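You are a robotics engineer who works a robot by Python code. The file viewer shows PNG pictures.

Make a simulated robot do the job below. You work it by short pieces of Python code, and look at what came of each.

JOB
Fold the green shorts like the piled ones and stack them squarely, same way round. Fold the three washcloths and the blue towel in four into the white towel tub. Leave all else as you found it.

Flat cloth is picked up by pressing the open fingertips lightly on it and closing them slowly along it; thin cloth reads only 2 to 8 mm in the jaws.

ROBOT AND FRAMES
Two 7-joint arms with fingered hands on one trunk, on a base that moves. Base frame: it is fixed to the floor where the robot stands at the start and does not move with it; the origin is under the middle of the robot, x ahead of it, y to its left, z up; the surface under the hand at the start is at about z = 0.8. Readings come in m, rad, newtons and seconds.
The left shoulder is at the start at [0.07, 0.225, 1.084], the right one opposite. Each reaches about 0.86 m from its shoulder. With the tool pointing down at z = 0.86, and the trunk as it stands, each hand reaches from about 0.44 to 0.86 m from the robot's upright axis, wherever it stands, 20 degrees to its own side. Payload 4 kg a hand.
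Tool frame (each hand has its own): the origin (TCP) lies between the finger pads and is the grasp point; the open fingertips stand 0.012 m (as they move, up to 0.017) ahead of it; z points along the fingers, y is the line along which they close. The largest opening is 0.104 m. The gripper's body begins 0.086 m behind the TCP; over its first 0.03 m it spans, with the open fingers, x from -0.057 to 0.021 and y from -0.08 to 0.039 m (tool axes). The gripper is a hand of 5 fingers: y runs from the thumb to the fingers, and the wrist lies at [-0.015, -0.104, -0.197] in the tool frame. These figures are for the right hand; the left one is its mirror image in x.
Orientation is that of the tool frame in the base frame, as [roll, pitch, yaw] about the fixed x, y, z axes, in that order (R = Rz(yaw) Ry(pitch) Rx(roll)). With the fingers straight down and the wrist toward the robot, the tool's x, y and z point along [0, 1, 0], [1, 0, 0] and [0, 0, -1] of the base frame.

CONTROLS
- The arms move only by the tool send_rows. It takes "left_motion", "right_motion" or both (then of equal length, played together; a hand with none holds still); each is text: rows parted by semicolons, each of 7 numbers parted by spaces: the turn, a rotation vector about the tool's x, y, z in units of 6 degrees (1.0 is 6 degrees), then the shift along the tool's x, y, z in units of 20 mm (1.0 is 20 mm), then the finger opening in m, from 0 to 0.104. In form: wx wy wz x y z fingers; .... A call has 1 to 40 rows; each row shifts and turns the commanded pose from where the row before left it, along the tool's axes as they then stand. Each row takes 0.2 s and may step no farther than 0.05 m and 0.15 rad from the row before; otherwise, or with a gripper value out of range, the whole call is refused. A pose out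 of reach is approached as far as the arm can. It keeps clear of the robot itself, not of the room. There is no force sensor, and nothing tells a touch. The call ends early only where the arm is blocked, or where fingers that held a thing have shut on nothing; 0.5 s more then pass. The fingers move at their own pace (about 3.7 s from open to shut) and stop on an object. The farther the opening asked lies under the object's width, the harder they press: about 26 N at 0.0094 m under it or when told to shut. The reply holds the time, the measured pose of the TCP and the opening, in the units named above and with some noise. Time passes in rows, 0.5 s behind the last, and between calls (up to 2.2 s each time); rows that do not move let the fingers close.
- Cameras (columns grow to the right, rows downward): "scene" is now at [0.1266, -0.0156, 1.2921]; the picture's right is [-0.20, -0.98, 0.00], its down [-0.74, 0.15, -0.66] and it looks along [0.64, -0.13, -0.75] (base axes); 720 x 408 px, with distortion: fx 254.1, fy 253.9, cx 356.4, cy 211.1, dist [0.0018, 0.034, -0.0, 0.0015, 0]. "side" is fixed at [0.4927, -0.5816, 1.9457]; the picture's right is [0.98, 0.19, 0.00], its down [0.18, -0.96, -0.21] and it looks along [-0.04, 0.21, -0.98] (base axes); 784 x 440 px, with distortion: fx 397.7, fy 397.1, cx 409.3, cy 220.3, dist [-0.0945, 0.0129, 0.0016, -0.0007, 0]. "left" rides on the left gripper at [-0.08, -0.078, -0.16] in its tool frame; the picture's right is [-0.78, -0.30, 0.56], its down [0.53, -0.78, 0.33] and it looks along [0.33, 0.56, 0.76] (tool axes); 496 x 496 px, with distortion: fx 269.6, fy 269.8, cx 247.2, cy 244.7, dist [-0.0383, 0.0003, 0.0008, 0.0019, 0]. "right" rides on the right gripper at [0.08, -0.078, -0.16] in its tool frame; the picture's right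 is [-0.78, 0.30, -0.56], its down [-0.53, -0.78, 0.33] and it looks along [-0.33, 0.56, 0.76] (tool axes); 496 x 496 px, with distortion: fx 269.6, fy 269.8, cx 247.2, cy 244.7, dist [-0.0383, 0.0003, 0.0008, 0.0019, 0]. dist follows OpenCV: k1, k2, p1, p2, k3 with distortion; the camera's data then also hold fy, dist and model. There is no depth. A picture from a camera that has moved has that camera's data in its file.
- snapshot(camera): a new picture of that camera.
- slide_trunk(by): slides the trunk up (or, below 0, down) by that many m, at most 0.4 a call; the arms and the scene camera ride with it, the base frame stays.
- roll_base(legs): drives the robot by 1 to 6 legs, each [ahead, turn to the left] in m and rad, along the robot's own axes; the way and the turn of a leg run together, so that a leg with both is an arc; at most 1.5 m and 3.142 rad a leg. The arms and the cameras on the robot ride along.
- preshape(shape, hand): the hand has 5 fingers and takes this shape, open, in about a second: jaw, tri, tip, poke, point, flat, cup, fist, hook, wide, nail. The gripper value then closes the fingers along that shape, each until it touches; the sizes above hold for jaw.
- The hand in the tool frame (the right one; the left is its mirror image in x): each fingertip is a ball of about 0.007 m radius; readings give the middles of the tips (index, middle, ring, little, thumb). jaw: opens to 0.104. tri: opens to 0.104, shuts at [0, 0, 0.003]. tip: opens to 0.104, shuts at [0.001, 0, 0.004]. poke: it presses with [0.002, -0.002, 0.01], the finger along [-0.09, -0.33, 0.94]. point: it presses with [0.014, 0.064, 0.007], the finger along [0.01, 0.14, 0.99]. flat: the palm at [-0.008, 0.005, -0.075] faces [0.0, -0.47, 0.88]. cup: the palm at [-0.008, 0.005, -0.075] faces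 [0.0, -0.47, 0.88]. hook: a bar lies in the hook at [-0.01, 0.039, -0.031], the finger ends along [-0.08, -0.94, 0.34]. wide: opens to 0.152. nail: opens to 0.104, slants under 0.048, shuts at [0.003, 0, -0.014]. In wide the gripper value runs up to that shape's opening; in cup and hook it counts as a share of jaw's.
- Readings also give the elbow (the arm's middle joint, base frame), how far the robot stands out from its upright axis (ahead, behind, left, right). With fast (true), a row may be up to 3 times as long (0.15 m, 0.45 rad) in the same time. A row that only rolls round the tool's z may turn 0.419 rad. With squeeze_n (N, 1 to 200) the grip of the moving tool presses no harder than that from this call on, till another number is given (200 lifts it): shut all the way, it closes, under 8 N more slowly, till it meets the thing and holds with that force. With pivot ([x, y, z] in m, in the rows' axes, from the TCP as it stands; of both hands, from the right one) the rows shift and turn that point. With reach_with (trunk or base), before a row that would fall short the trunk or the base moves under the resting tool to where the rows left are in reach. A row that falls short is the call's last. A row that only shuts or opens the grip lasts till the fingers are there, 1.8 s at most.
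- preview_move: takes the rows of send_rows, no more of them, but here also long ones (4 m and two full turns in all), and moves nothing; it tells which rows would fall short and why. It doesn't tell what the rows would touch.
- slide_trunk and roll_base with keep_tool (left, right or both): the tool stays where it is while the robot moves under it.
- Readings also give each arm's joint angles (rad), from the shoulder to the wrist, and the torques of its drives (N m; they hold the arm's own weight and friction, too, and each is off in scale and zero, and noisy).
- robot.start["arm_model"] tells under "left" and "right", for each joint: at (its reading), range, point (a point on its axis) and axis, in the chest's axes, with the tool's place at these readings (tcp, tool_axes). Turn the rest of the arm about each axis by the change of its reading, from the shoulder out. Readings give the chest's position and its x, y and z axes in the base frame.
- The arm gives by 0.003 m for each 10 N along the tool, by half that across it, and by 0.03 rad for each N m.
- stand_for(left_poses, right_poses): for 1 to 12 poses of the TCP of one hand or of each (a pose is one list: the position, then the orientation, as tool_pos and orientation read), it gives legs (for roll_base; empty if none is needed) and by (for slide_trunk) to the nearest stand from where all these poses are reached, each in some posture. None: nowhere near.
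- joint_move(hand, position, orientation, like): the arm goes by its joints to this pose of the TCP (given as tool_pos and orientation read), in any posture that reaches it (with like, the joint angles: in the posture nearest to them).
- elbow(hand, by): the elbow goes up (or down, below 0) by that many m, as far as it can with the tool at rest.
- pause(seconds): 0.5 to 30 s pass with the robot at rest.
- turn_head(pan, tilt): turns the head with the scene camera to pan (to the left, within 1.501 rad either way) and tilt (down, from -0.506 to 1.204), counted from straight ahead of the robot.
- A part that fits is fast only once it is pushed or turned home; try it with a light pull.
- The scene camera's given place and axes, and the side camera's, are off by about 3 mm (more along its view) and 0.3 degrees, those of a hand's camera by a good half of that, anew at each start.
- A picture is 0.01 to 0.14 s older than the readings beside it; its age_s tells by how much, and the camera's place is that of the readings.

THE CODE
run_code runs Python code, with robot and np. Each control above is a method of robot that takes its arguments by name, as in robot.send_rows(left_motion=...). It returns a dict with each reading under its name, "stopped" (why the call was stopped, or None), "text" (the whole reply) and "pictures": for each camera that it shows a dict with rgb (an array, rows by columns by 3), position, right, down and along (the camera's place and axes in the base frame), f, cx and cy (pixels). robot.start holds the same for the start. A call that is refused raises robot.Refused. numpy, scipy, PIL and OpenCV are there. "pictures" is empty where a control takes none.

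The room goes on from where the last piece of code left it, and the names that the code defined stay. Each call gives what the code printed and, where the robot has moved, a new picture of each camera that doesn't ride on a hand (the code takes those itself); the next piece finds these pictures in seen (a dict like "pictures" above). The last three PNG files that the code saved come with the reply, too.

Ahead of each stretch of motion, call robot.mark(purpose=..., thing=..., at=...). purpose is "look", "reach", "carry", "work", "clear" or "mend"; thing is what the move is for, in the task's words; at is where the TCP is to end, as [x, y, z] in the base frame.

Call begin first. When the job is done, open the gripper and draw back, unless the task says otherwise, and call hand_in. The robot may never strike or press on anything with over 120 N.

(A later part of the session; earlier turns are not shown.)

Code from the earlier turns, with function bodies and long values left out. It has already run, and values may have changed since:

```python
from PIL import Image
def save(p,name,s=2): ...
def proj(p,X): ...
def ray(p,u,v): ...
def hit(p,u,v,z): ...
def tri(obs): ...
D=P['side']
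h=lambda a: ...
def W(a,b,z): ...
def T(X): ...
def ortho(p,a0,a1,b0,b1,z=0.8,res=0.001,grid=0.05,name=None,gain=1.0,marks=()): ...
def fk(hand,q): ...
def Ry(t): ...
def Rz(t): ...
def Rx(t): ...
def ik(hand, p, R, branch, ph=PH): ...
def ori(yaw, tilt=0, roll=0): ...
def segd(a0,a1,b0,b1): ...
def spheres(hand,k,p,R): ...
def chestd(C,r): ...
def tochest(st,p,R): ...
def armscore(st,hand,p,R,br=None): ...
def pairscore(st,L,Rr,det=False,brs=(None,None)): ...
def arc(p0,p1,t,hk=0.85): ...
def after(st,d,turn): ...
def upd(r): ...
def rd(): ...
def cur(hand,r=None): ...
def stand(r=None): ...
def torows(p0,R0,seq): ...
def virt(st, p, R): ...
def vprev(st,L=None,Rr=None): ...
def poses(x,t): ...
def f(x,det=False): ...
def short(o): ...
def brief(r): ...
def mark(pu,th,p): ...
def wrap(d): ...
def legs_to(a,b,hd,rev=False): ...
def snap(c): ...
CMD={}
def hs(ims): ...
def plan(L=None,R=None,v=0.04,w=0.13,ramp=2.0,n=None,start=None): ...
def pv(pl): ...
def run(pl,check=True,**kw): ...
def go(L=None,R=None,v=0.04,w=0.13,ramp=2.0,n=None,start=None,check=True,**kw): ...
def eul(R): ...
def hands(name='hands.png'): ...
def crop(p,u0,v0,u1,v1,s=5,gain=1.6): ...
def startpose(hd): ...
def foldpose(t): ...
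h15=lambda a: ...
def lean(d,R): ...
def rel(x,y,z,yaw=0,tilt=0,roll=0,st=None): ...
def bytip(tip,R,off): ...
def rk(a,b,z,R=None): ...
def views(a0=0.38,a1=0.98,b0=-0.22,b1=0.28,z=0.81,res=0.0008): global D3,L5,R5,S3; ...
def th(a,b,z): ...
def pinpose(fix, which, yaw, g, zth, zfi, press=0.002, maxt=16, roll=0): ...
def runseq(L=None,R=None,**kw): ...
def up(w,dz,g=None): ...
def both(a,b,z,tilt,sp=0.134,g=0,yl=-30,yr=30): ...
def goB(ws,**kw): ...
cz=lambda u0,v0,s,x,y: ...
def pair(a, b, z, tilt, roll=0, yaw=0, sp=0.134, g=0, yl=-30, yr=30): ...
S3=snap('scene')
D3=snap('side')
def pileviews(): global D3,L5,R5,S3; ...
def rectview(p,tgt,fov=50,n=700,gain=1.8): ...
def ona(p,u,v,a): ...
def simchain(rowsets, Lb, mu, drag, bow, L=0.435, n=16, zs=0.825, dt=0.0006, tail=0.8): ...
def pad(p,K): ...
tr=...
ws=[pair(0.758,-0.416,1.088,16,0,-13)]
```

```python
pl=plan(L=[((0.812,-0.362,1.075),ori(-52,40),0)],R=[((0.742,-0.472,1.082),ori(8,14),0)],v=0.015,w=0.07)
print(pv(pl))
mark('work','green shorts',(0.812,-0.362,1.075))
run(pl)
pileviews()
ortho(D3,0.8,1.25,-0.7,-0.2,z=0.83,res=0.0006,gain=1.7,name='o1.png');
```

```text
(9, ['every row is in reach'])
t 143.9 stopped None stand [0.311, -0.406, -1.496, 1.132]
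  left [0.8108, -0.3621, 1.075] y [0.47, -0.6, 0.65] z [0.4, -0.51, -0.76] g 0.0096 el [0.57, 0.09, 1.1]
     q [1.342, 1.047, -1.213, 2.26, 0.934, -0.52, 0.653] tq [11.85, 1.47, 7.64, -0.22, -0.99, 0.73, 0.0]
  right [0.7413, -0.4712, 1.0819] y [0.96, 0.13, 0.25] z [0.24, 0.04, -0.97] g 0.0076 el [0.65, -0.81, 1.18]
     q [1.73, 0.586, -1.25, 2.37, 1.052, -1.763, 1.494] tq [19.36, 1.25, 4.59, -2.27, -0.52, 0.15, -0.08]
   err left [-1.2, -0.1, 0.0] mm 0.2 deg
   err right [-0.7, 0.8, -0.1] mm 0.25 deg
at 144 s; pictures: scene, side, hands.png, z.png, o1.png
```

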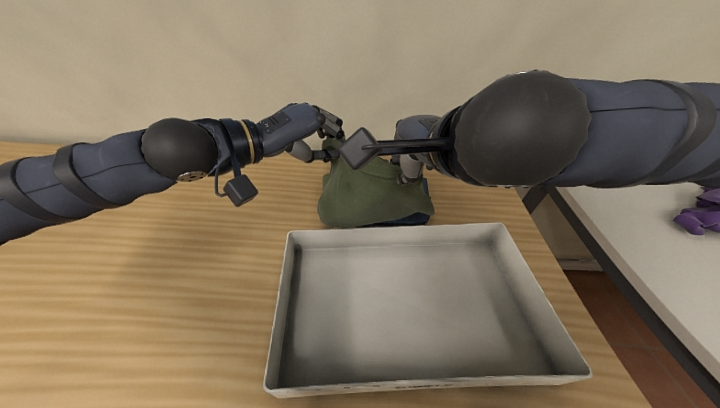

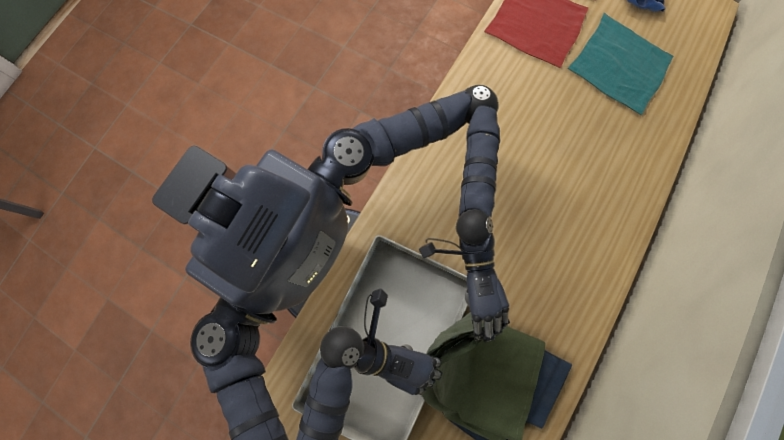

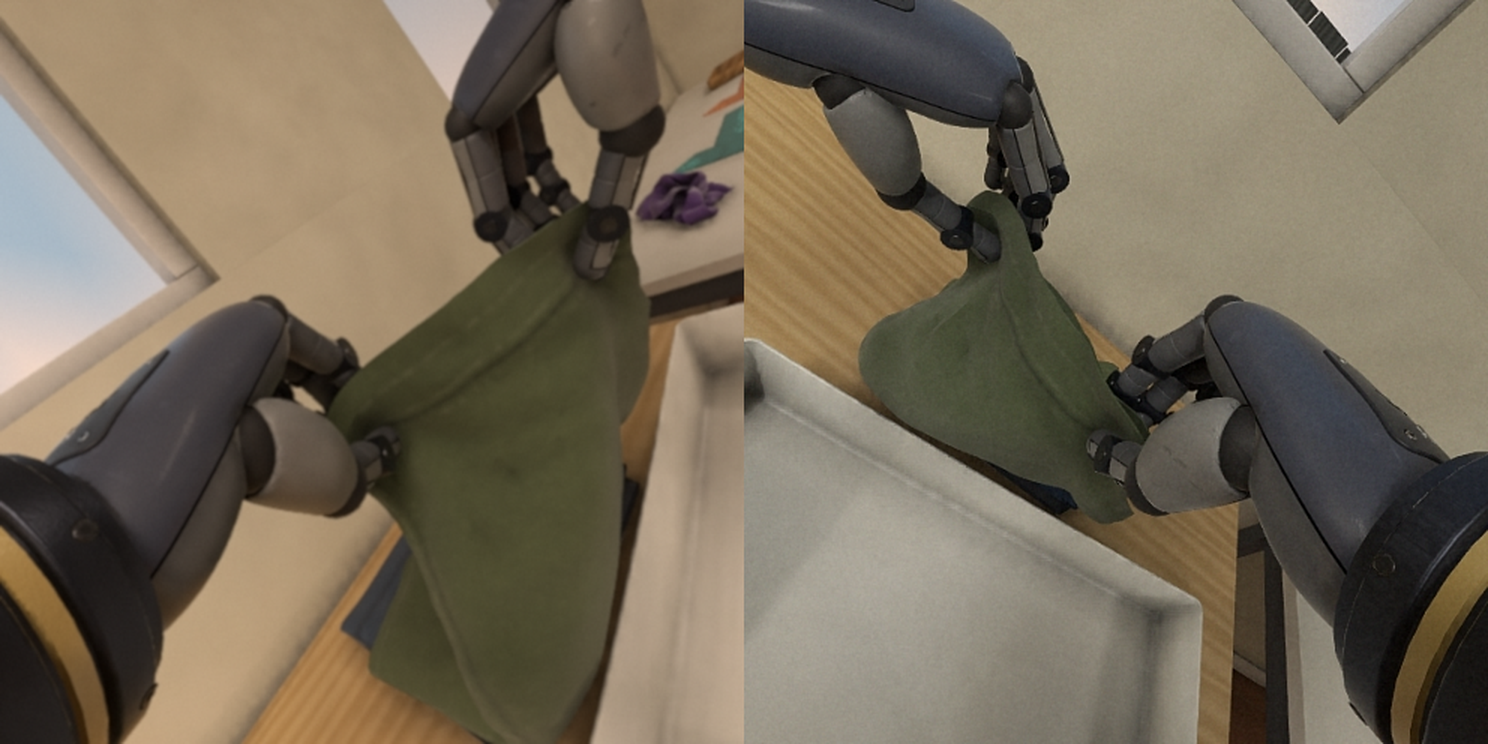

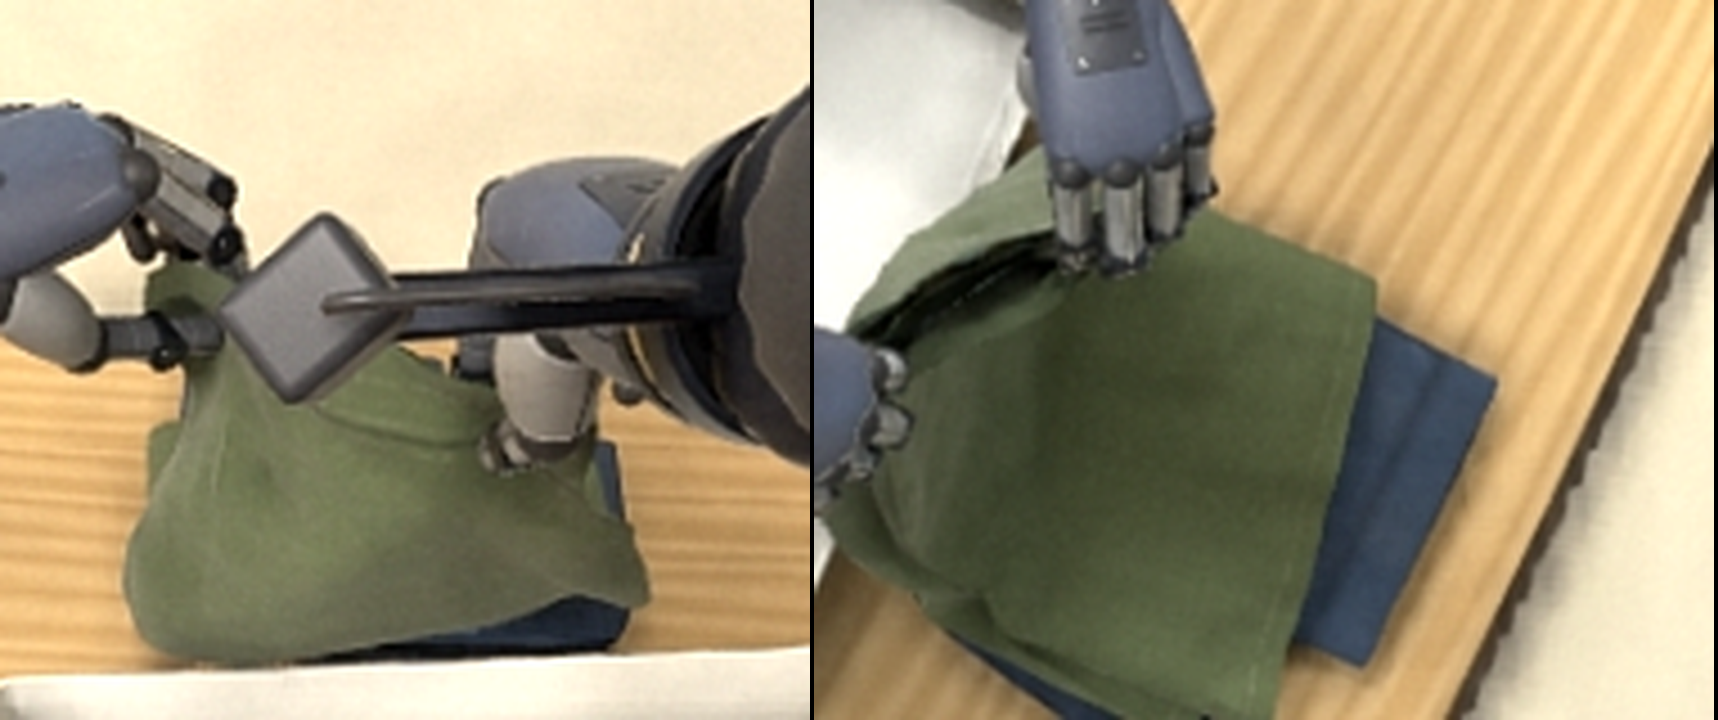

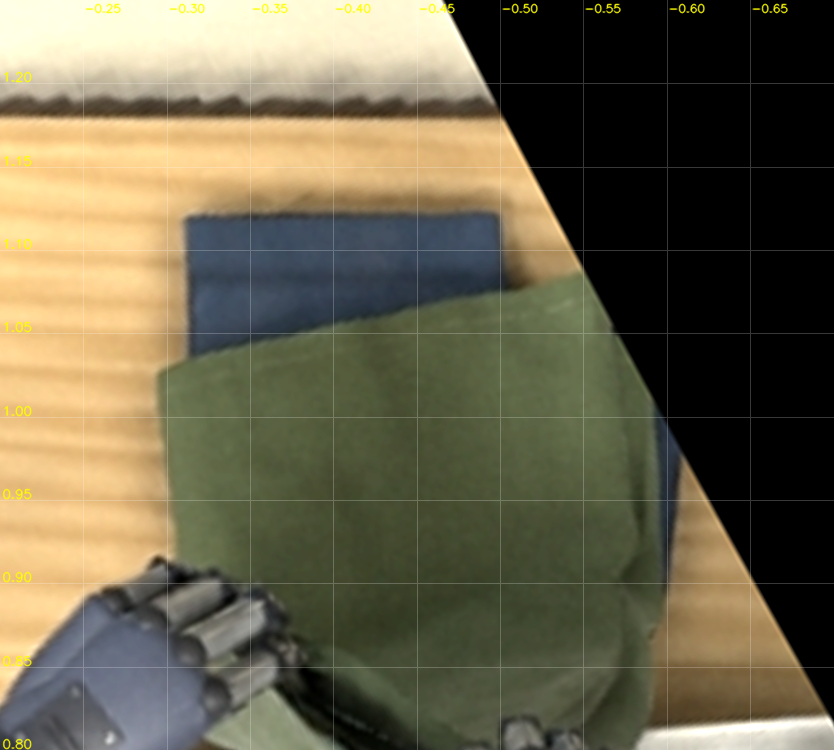

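```python
ws=[pair(0.87,-0.41,1.068,26,0,-10),pair(0.965,-0.405,1.025,18,0,-2),pair(1.045,-0.404,0.95,8,0,0),pair(1.08,-0.404,0.885,2,0,0)]
mark('work','green shorts',ws[-1][0][0])
goB(ws,v=0.025,w=0.09)
pileviews()
Image.fromarray(hs([ortho(D3,0.8,1.25,-0.7,-0.2,z=0.84,res=0.0007,gain=1.7),ortho(S3,0.8,1.25,-0.7,-0.2,z=0.84,res=0.0007,gain=1.7)])).save('o1.png')
```

```text
t 148.3 stopped None stand [0.311, -0.406, -1.496, 1.134]
  left [1.0791, -0.3377, 0.8848] y [0.87, -0.5, 0.03] z [0.03, -0.02, -1.0] g 0.0094 el [0.71, -0.14, 1.09]
     q [1.408, 0.227, -1.361, 0.724, 1.346, -0.888, -0.014] tq [22.04, 2.01, 5.08, 1.55, -0.93, 0.63, 0.0]
  right [1.079, -0.4696, 0.8853] y [0.86, 0.5, 0.04] z [0.03, 0.02, -1.0] g 0.0076 el [0.7, -0.65, 1.09]
     q [1.417, 0.099, -1.347, 0.581, 1.389, -0.874, -0.113] tq [33.18, 3.39, 2.6, 0.79, -0.37, 0.87, -0.14]
   err left [-0.9, -0.7, -0.2] mm 0.28 deg
   err right [-1.0, 1.4, 0.3] mm 0.34 deg
at 148 s; pictures: scene, side, hands.png, z.png, o1.png
```

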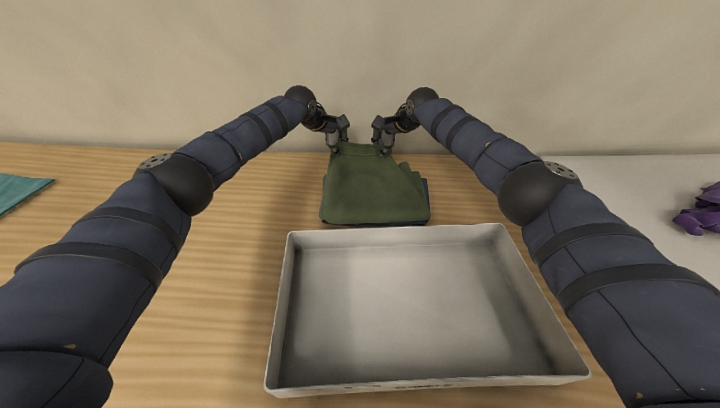

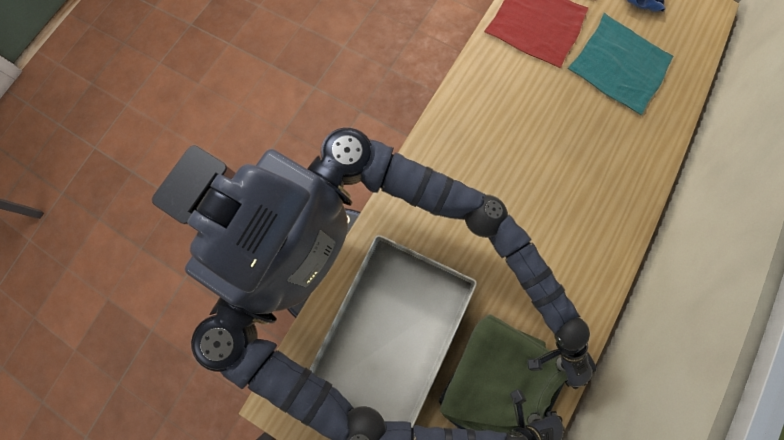

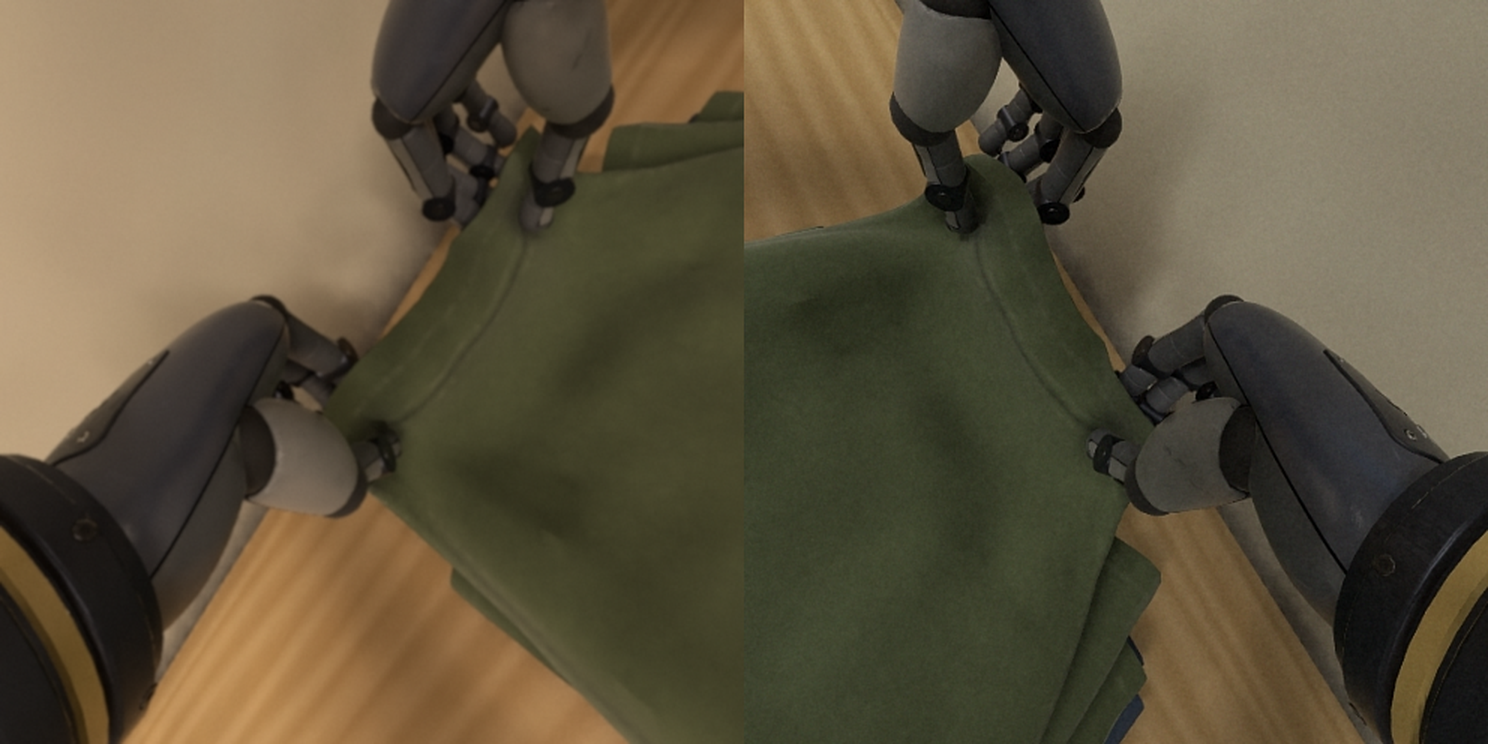

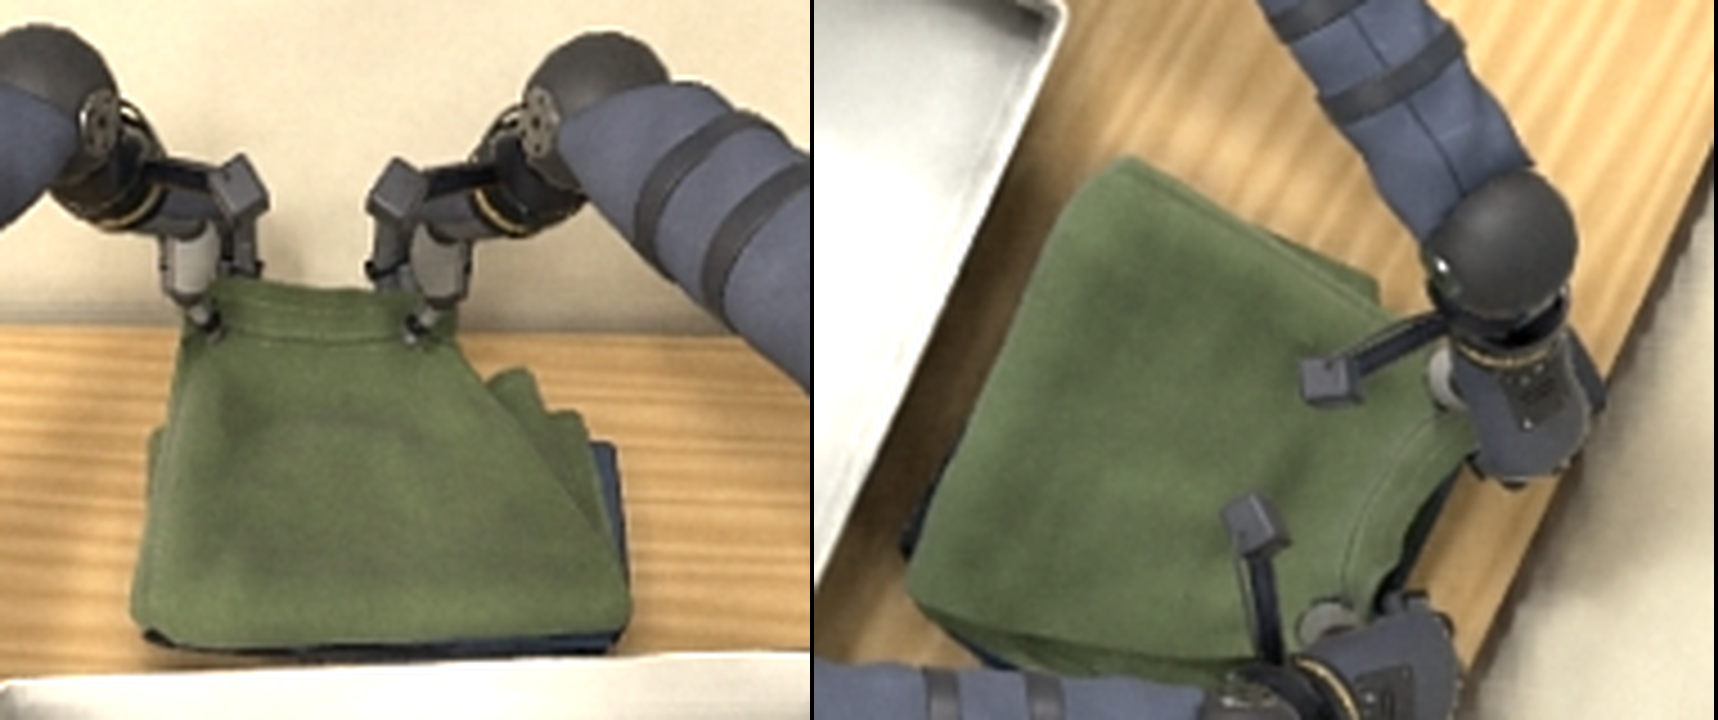

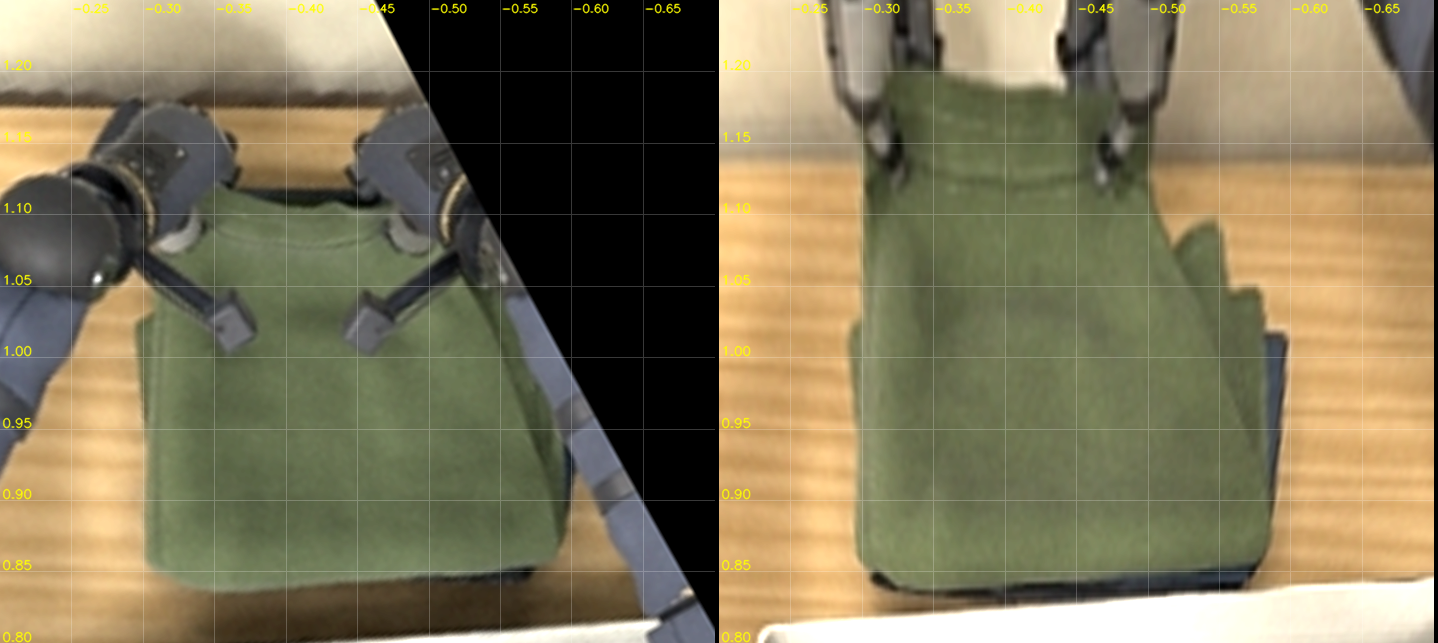

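```python
ws=[pair(1.088,-0.405,0.856,3,0,0),pair(1.098,-0.405,0.856,5,0,0,sp=0.146,g=0.085,yl=-27,yr=27)]
mark('work','green shorts',ws[0][0][0])
goB(ws[:1],n=3,ramp=1)
mark('clear','green shorts',ws[1][0][0])
goB(ws[1:],n=5,ramp=0)
pileviews()
```

```text
t 149.4 stopped None stand [0.311, -0.406, -1.496, 1.134]
  left [1.0866, -0.3379, 0.8567] y [0.87, -0.5, 0.05] z [0.04, -0.02, -1.0] g 0.0094 el [0.71, -0.15, 1.07]
     q [1.363, 0.185, -1.342, 0.632, 1.351, -0.824, -0.086] tq [20.47, 1.95, 4.64, 1.48, -0.84, 0.77, 0.05]
  right [1.0873, -0.4702, 0.8569] y [0.86, 0.5, 0.05] z [0.04, 0.02, -1.0] g 0.0076 el [0.7, -0.63, 1.08]
     q [1.381, 0.024, -1.309, 0.419, 1.412, -0.819, -0.237] tq [31.76, 3.26, 1.28, 1.05, -0.29, 0.78, -0.19]
   err left [-1.4, 0.1, 0.7] mm 0.32 deg
   err right [-0.7, 1.8, 0.9] mm 0.29 deg
t 151.1 stopped None stand [0.311, -0.406, -1.496, 1.134]
  left [1.0975, -0.3318, 0.8556] y [0.89, -0.45, 0.09] z [0.08, -0.04, -1.0] g 0.0848 el [0.71, -0.15, 1.07]
     q [1.354, 0.187, -1.337, 0.616, 1.326, -0.775, -0.051] tq [21.06, -0.34, 4.73, 2.04, -0.25, 0.88, 0.14]
  right [1.0976, -0.4775, 0.8559] y [0.89, 0.45, 0.08] z [0.07, 0.04, -1.0] g 0.0842 el [0.7, -0.63, 1.08]
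     q [1.375, 0.028, -1.312, 0.41, 1.386, -0.77, -0.185] tq [32.93, 1.22, 1.94, 2.88, 0.05, 1.1, -0.07]
   err left [-0.5, 0.2, -0.4] mm 0.15 deg
   err right [-0.4, 0.5, -0.1] mm 0.25 deg
at 151 s; pictures: scene, side, hands.png, z.png
```

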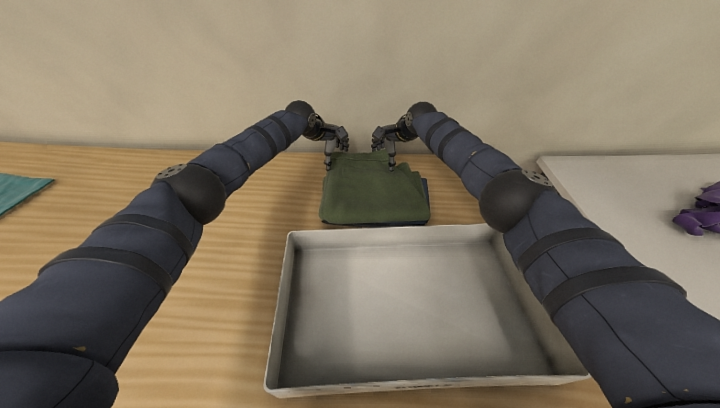

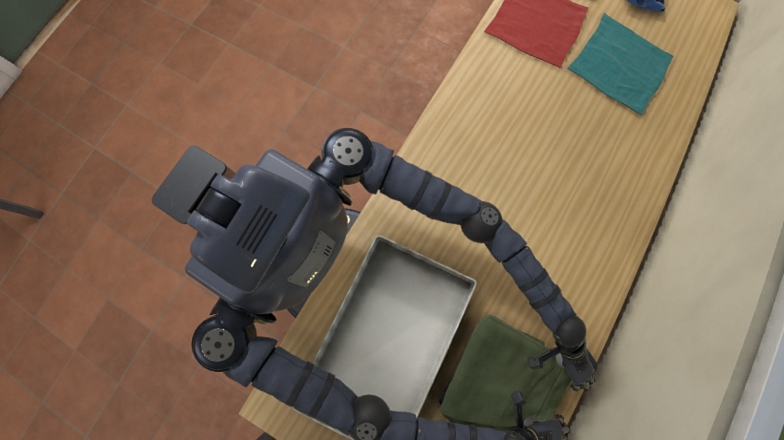

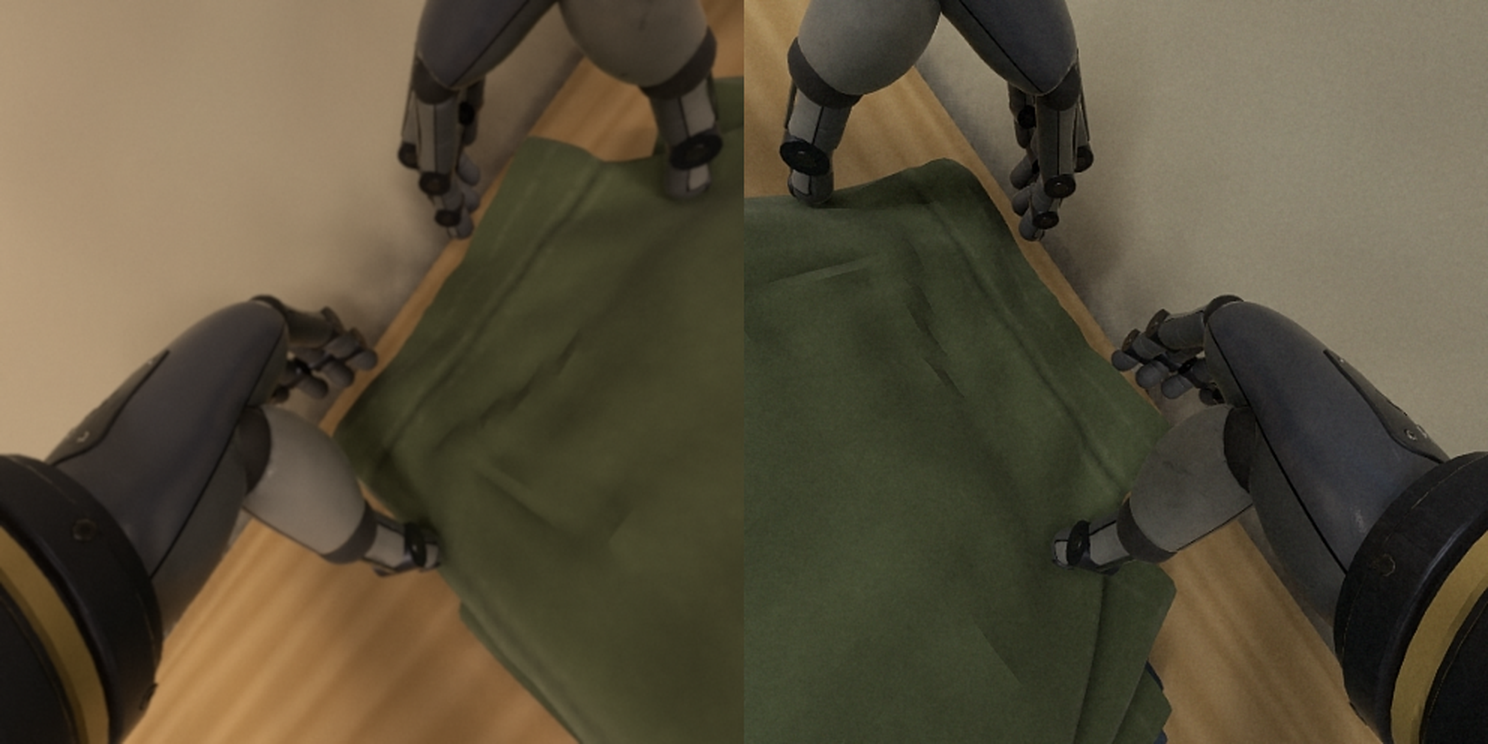

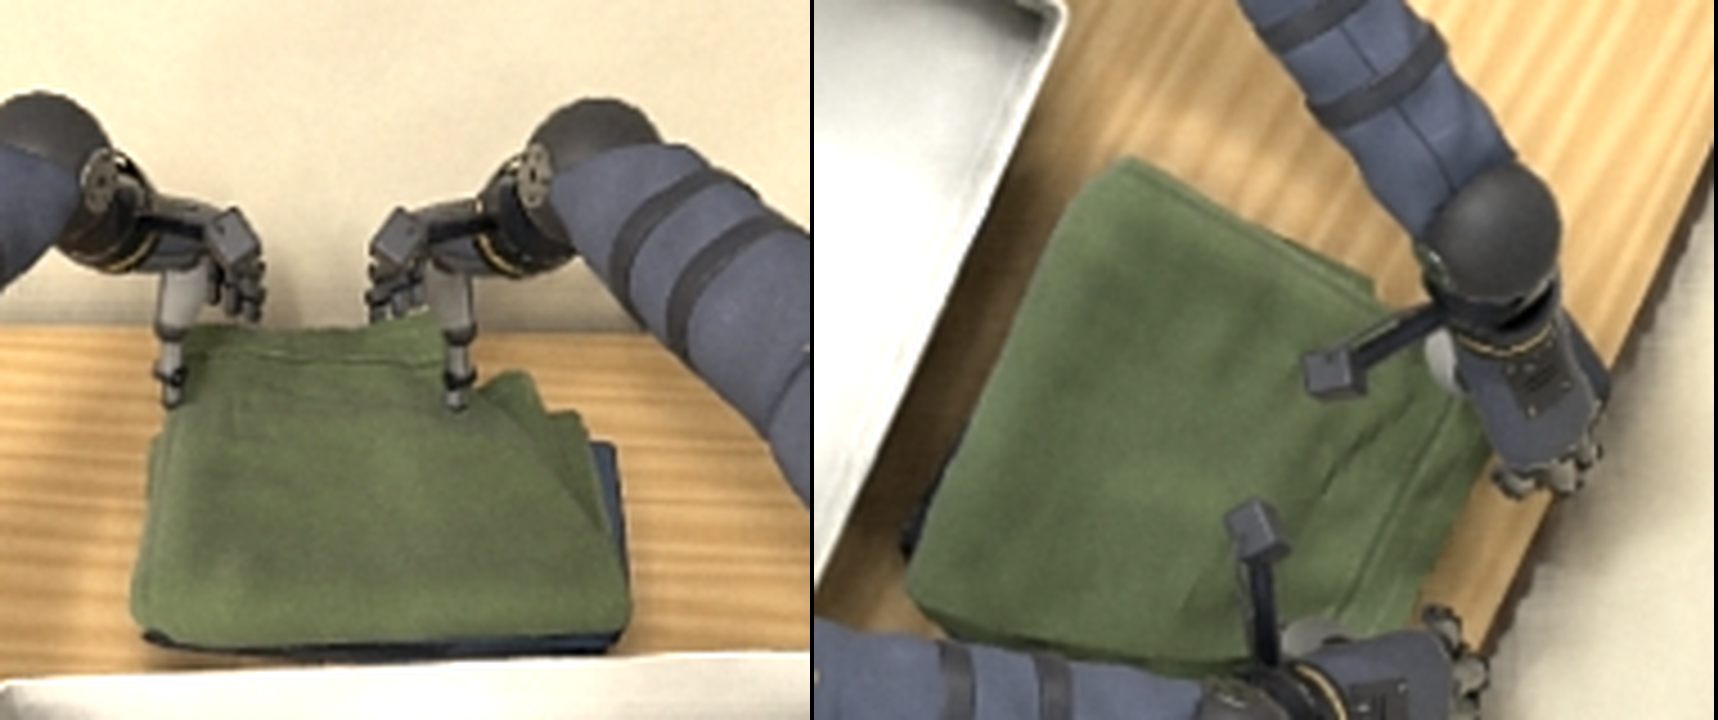

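```python
nL=rel(0.52,0.24,1.03,-15);nR=rel(0.52,-0.24,1.03,15)
w=pair(1.095,-0.405,0.93,8,0,0,sp=0.16,g=0.085,yl=-27,yr=27)
mark('clear','green shorts',nL[0])
go(L=[w[0],(*nL,0.07)],R=[w[1],(*nR,0.07)],v=0.045)
L5,R5=hands();S3=snap('scene');D3=snap('side')
Image.fromarray(hs([crop(S3,290,100,470,240,4.5,1.6),crop(D3,420,300,620,440,4.5,1.6)])).save('z.png')
Image.fromarray(hs([ortho(D3,0.8,1.2,-0.68,-0.24,z=0.845,res=0.0006,gain=1.7),ortho(D,0.8,1.2,-0.68,-0.24,z=0.82,res=0.0006,gain=1.7)])).save('o1.png')
```

```text
t 154.8 stopped None stand [0.311, -0.406, -1.496, 1.132]
  left [0.8359, -0.1789, 1.0302] y [0.96, -0.28, 0.01] z [0.01, 0.0, -1.0] g 0.07 el [0.55, 0.1, 1.15]
     q [1.679, 1.126, -1.382, 2.046, 1.337, -1.293, 0.691] tq [11.45, -1.74, 7.5, -0.72, -0.79, 0.58, -0.04]
  right [0.8236, -0.6591, 1.0296] y [0.97, 0.23, 0.0] z [-0.0, 0.0, -1.0] g 0.07 el [0.53, -0.93, 1.16]
     q [1.698, 1.122, -1.405, 2.04, 1.346, -1.286, 0.696] tq [18.44, -0.42, 5.78, -1.72, -0.19, 0.82, -0.1]
   err left [-0.9, 0.6, 0.2] mm 0.34 deg
   err right [-0.7, 0.3, -0.4] mm 0.2 deg
at 155 s; pictures: scene, side, hands.png, z.png, o1.png
```

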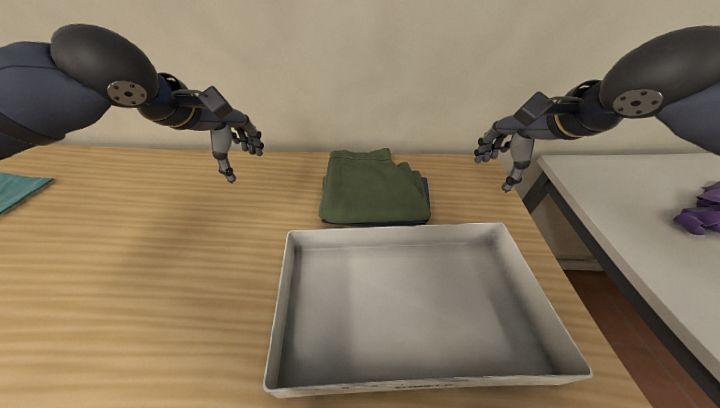

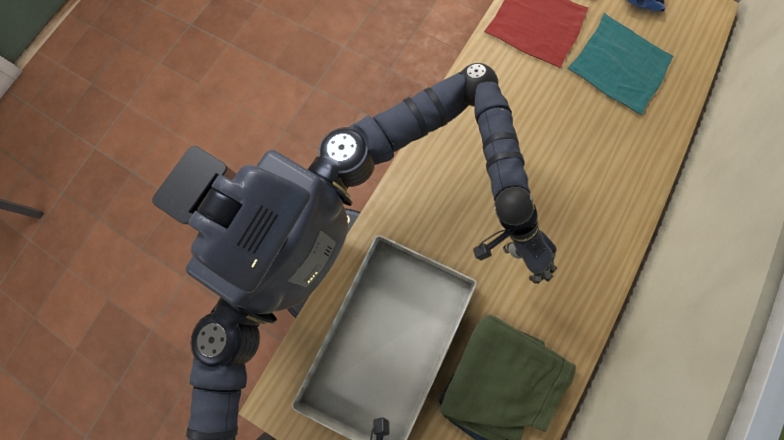

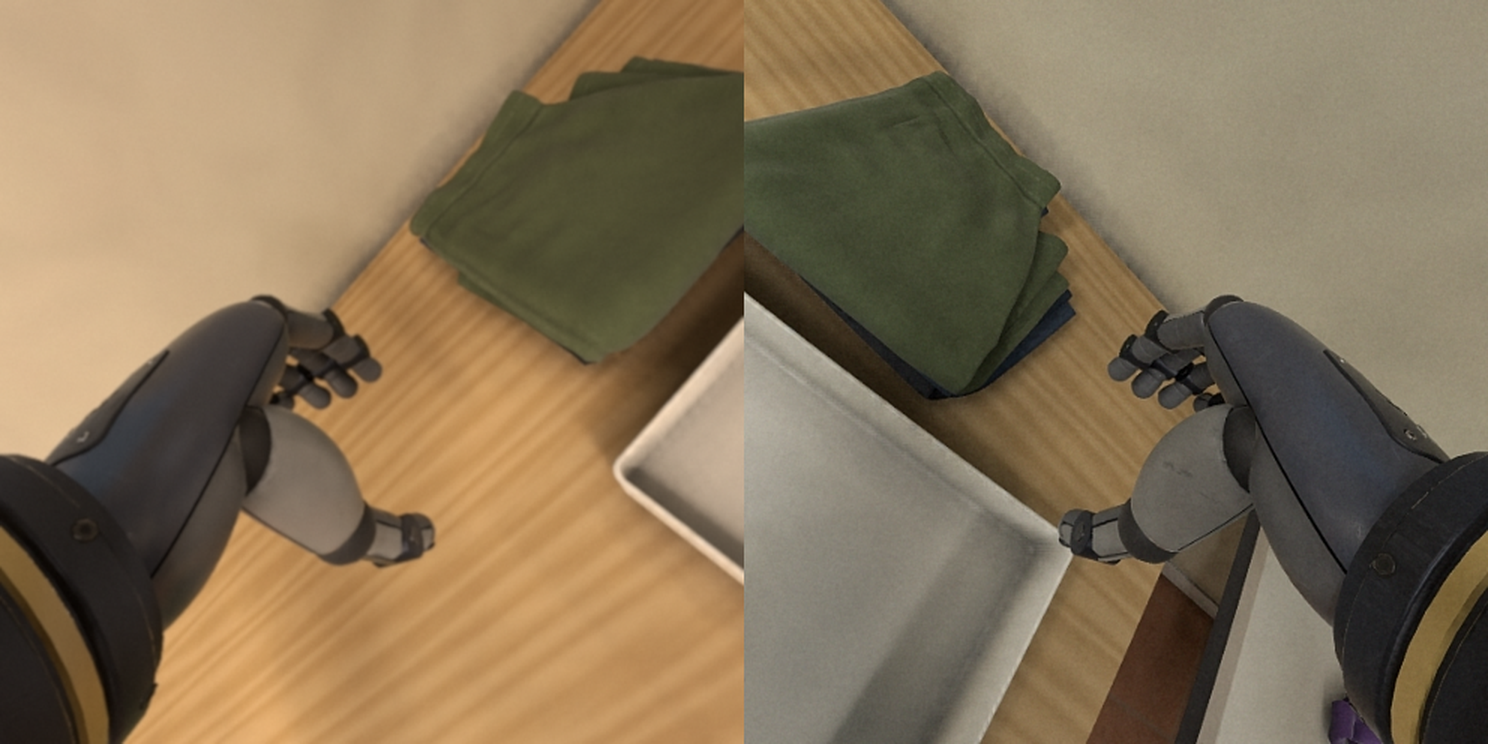

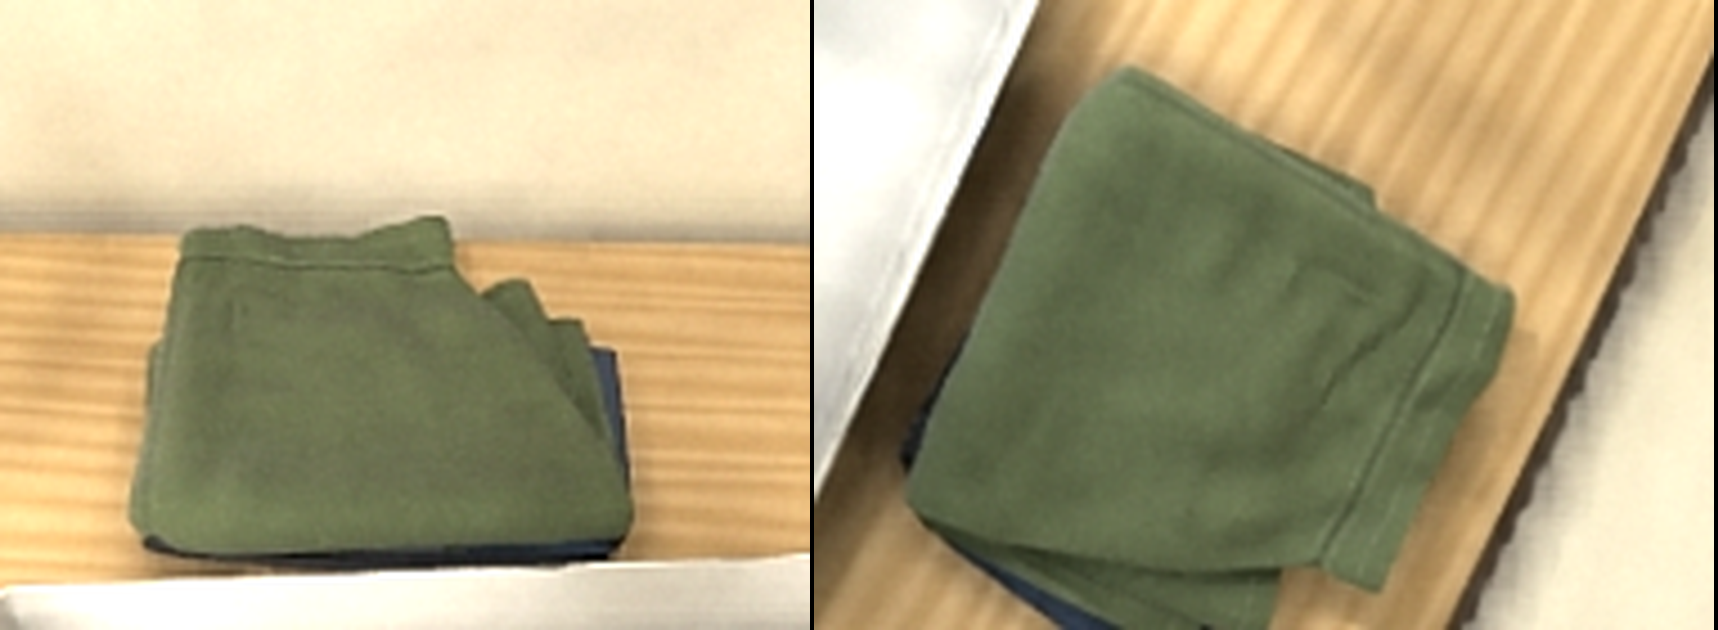

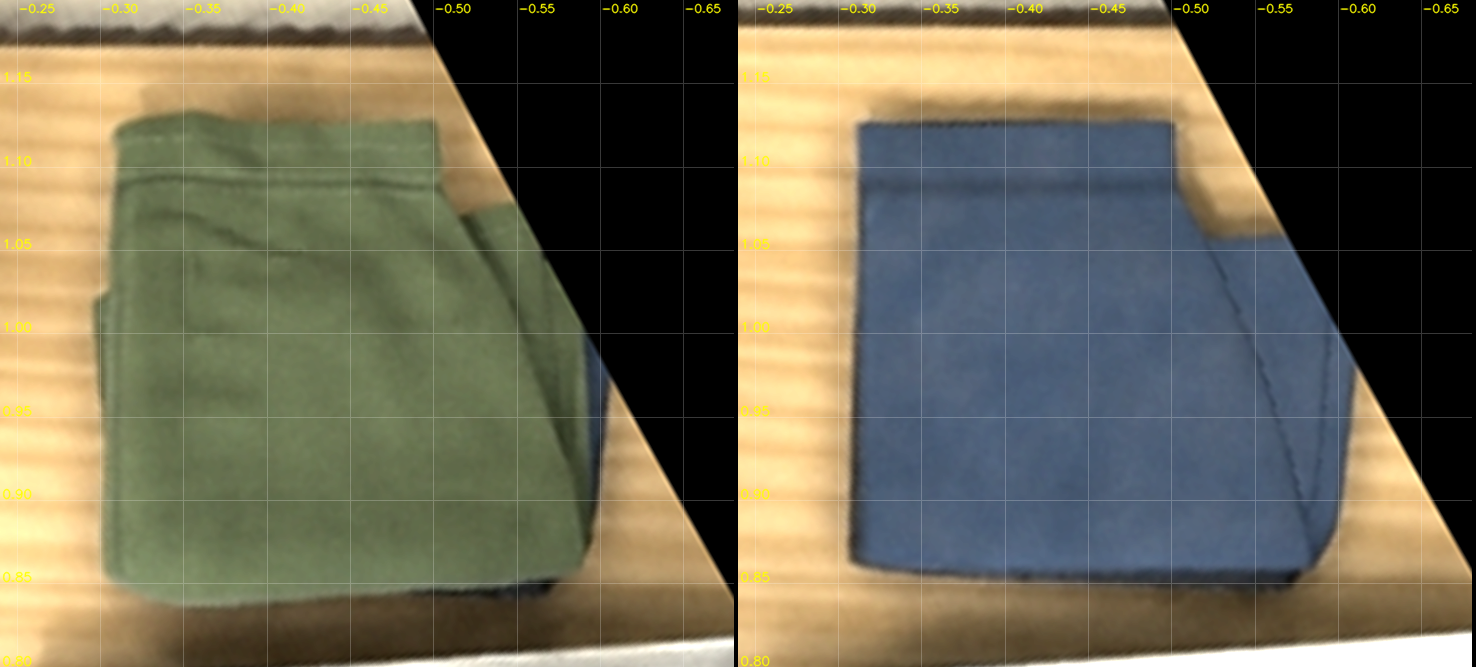

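```python
def legs_from(s,a,b,hd,rev=False):
    dv=np.array([a-s[0],b-s[1]]);L=np.linalg.norm(dv);dr=np.degrees(np.arctan2(dv[1],dv[0]))
    if rev: dr=wrap(dr+180);L=-L
    return [[0,float(np.radians(wrap(dr-s[2])))],[float(L),0],[0,float(np.radians(wrap(hd-dr)))]]
for st in((0.03,0.665,0,1.132),(0.07,0.665,0,1.132)):
    Ls=[((0.455,0.775,0.812),ori(-18)),((0.57,0.775,0.93),ori(-18,-20)),((0.68,0.775,0.85),ori(-18,-45)),((0.74,0.775,0.82),ori(-18,15))]
    Rs=[((p[0],0.555,p[2]),ori(18,t)) for (p,_),t in zip(Ls,(0,-20,-45,15))]
    print(st,[round(float(pairscore(st,l,r)),3) for l,r in zip(Ls,Rs)],short(vprev(st,Ls,Rs)))
lg=[[-0.15,0]]+legs_from(after(stand(),-0.15,0),0.07,0.665,0);print(np.round(lg,3))
mark('reach','red washcloth',(0.455,0.775,0.812))
brief(robot.roll_base(legs=lg));CMD.clear()
brief(robot.turn_head(pan=0.0,tilt=0.9))
views(0.35,1.1,0.42,1.2,z=0.802,res=0.001)
```

```text
(0.03, 0.665, 0, 1.132) [0.041, 0.019, -1.0, 0.08] lrow 3 (row 3: the arm is stretched; short by 0.016 m and 0.052 rad; an/rrow 3 (row 3: the arm is stretched; short by 0.016 m and 0.052 rad; an
(0.07, 0.665, 0, 1.132) [0.017, 0.019, -0.028, 0.08] OK
[[-0.15   0.   ]
 [ 0.     1.682]
 [ 1.071  0.   ]
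 [ 0.    -1.656]]
t 169.1 stopped None stand [0.118, 0.684, -1.269, 1.132]
  left [0.6428, 0.9128, 1.0299] y [0.96, -0.28, -0.0] z [-0.0, 0.0, -1.0] g 0.07 el [0.36, 1.19, 1.15]
     q [1.677, 1.122, -1.381, 2.039, 1.342, -1.297, 0.688] tq [10.89, 0.2, 7.51, -1.21, -0.69, 0.75, 0.02]
  right [0.6325, 0.4331, 1.0299] y [0.97, 0.24, -0.0] z [-0.0, 0.0, -1.0] g 0.07 el [0.34, 0.17, 1.16]
     q [1.695, 1.121, -1.401, 2.037, 1.347, -1.288, 0.695] tq [17.68, -0.29, 5.42, -1.56, -0.3, 0.86, -0.1]
t 170.1 stopped None stand [0.118, 0.684, -1.264, 1.132]
  left [0.6426, 0.9133, 1.0298] y [0.96, -0.28, 0.0] z [0.0, -0.0, -1.0] g 0.07 el [0.36, 1.19, 1.15]
     q [1.677, 1.122, -1.381, 2.04, 1.342, -1.297, 0.688] tq [11.52, -1.2, 7.9, -0.46, -0.9, 0.65, 0.07]
  right [0.6325, 0.4334, 1.03] y [0.97, 0.24, -0.0] z [-0.0, 0.0, -1.0] g 0.07 el [0.34, 0.17, 1.16]
     q [1.695, 1.121, -1.401, 2.037, 1.347, -1.29, 0.695] tq [18.8, 0.34, 5.91, -1.58, -0.23, 0.92, -0.13]
at 170 s; pictures: scene, side, hands.png, o1.png
```

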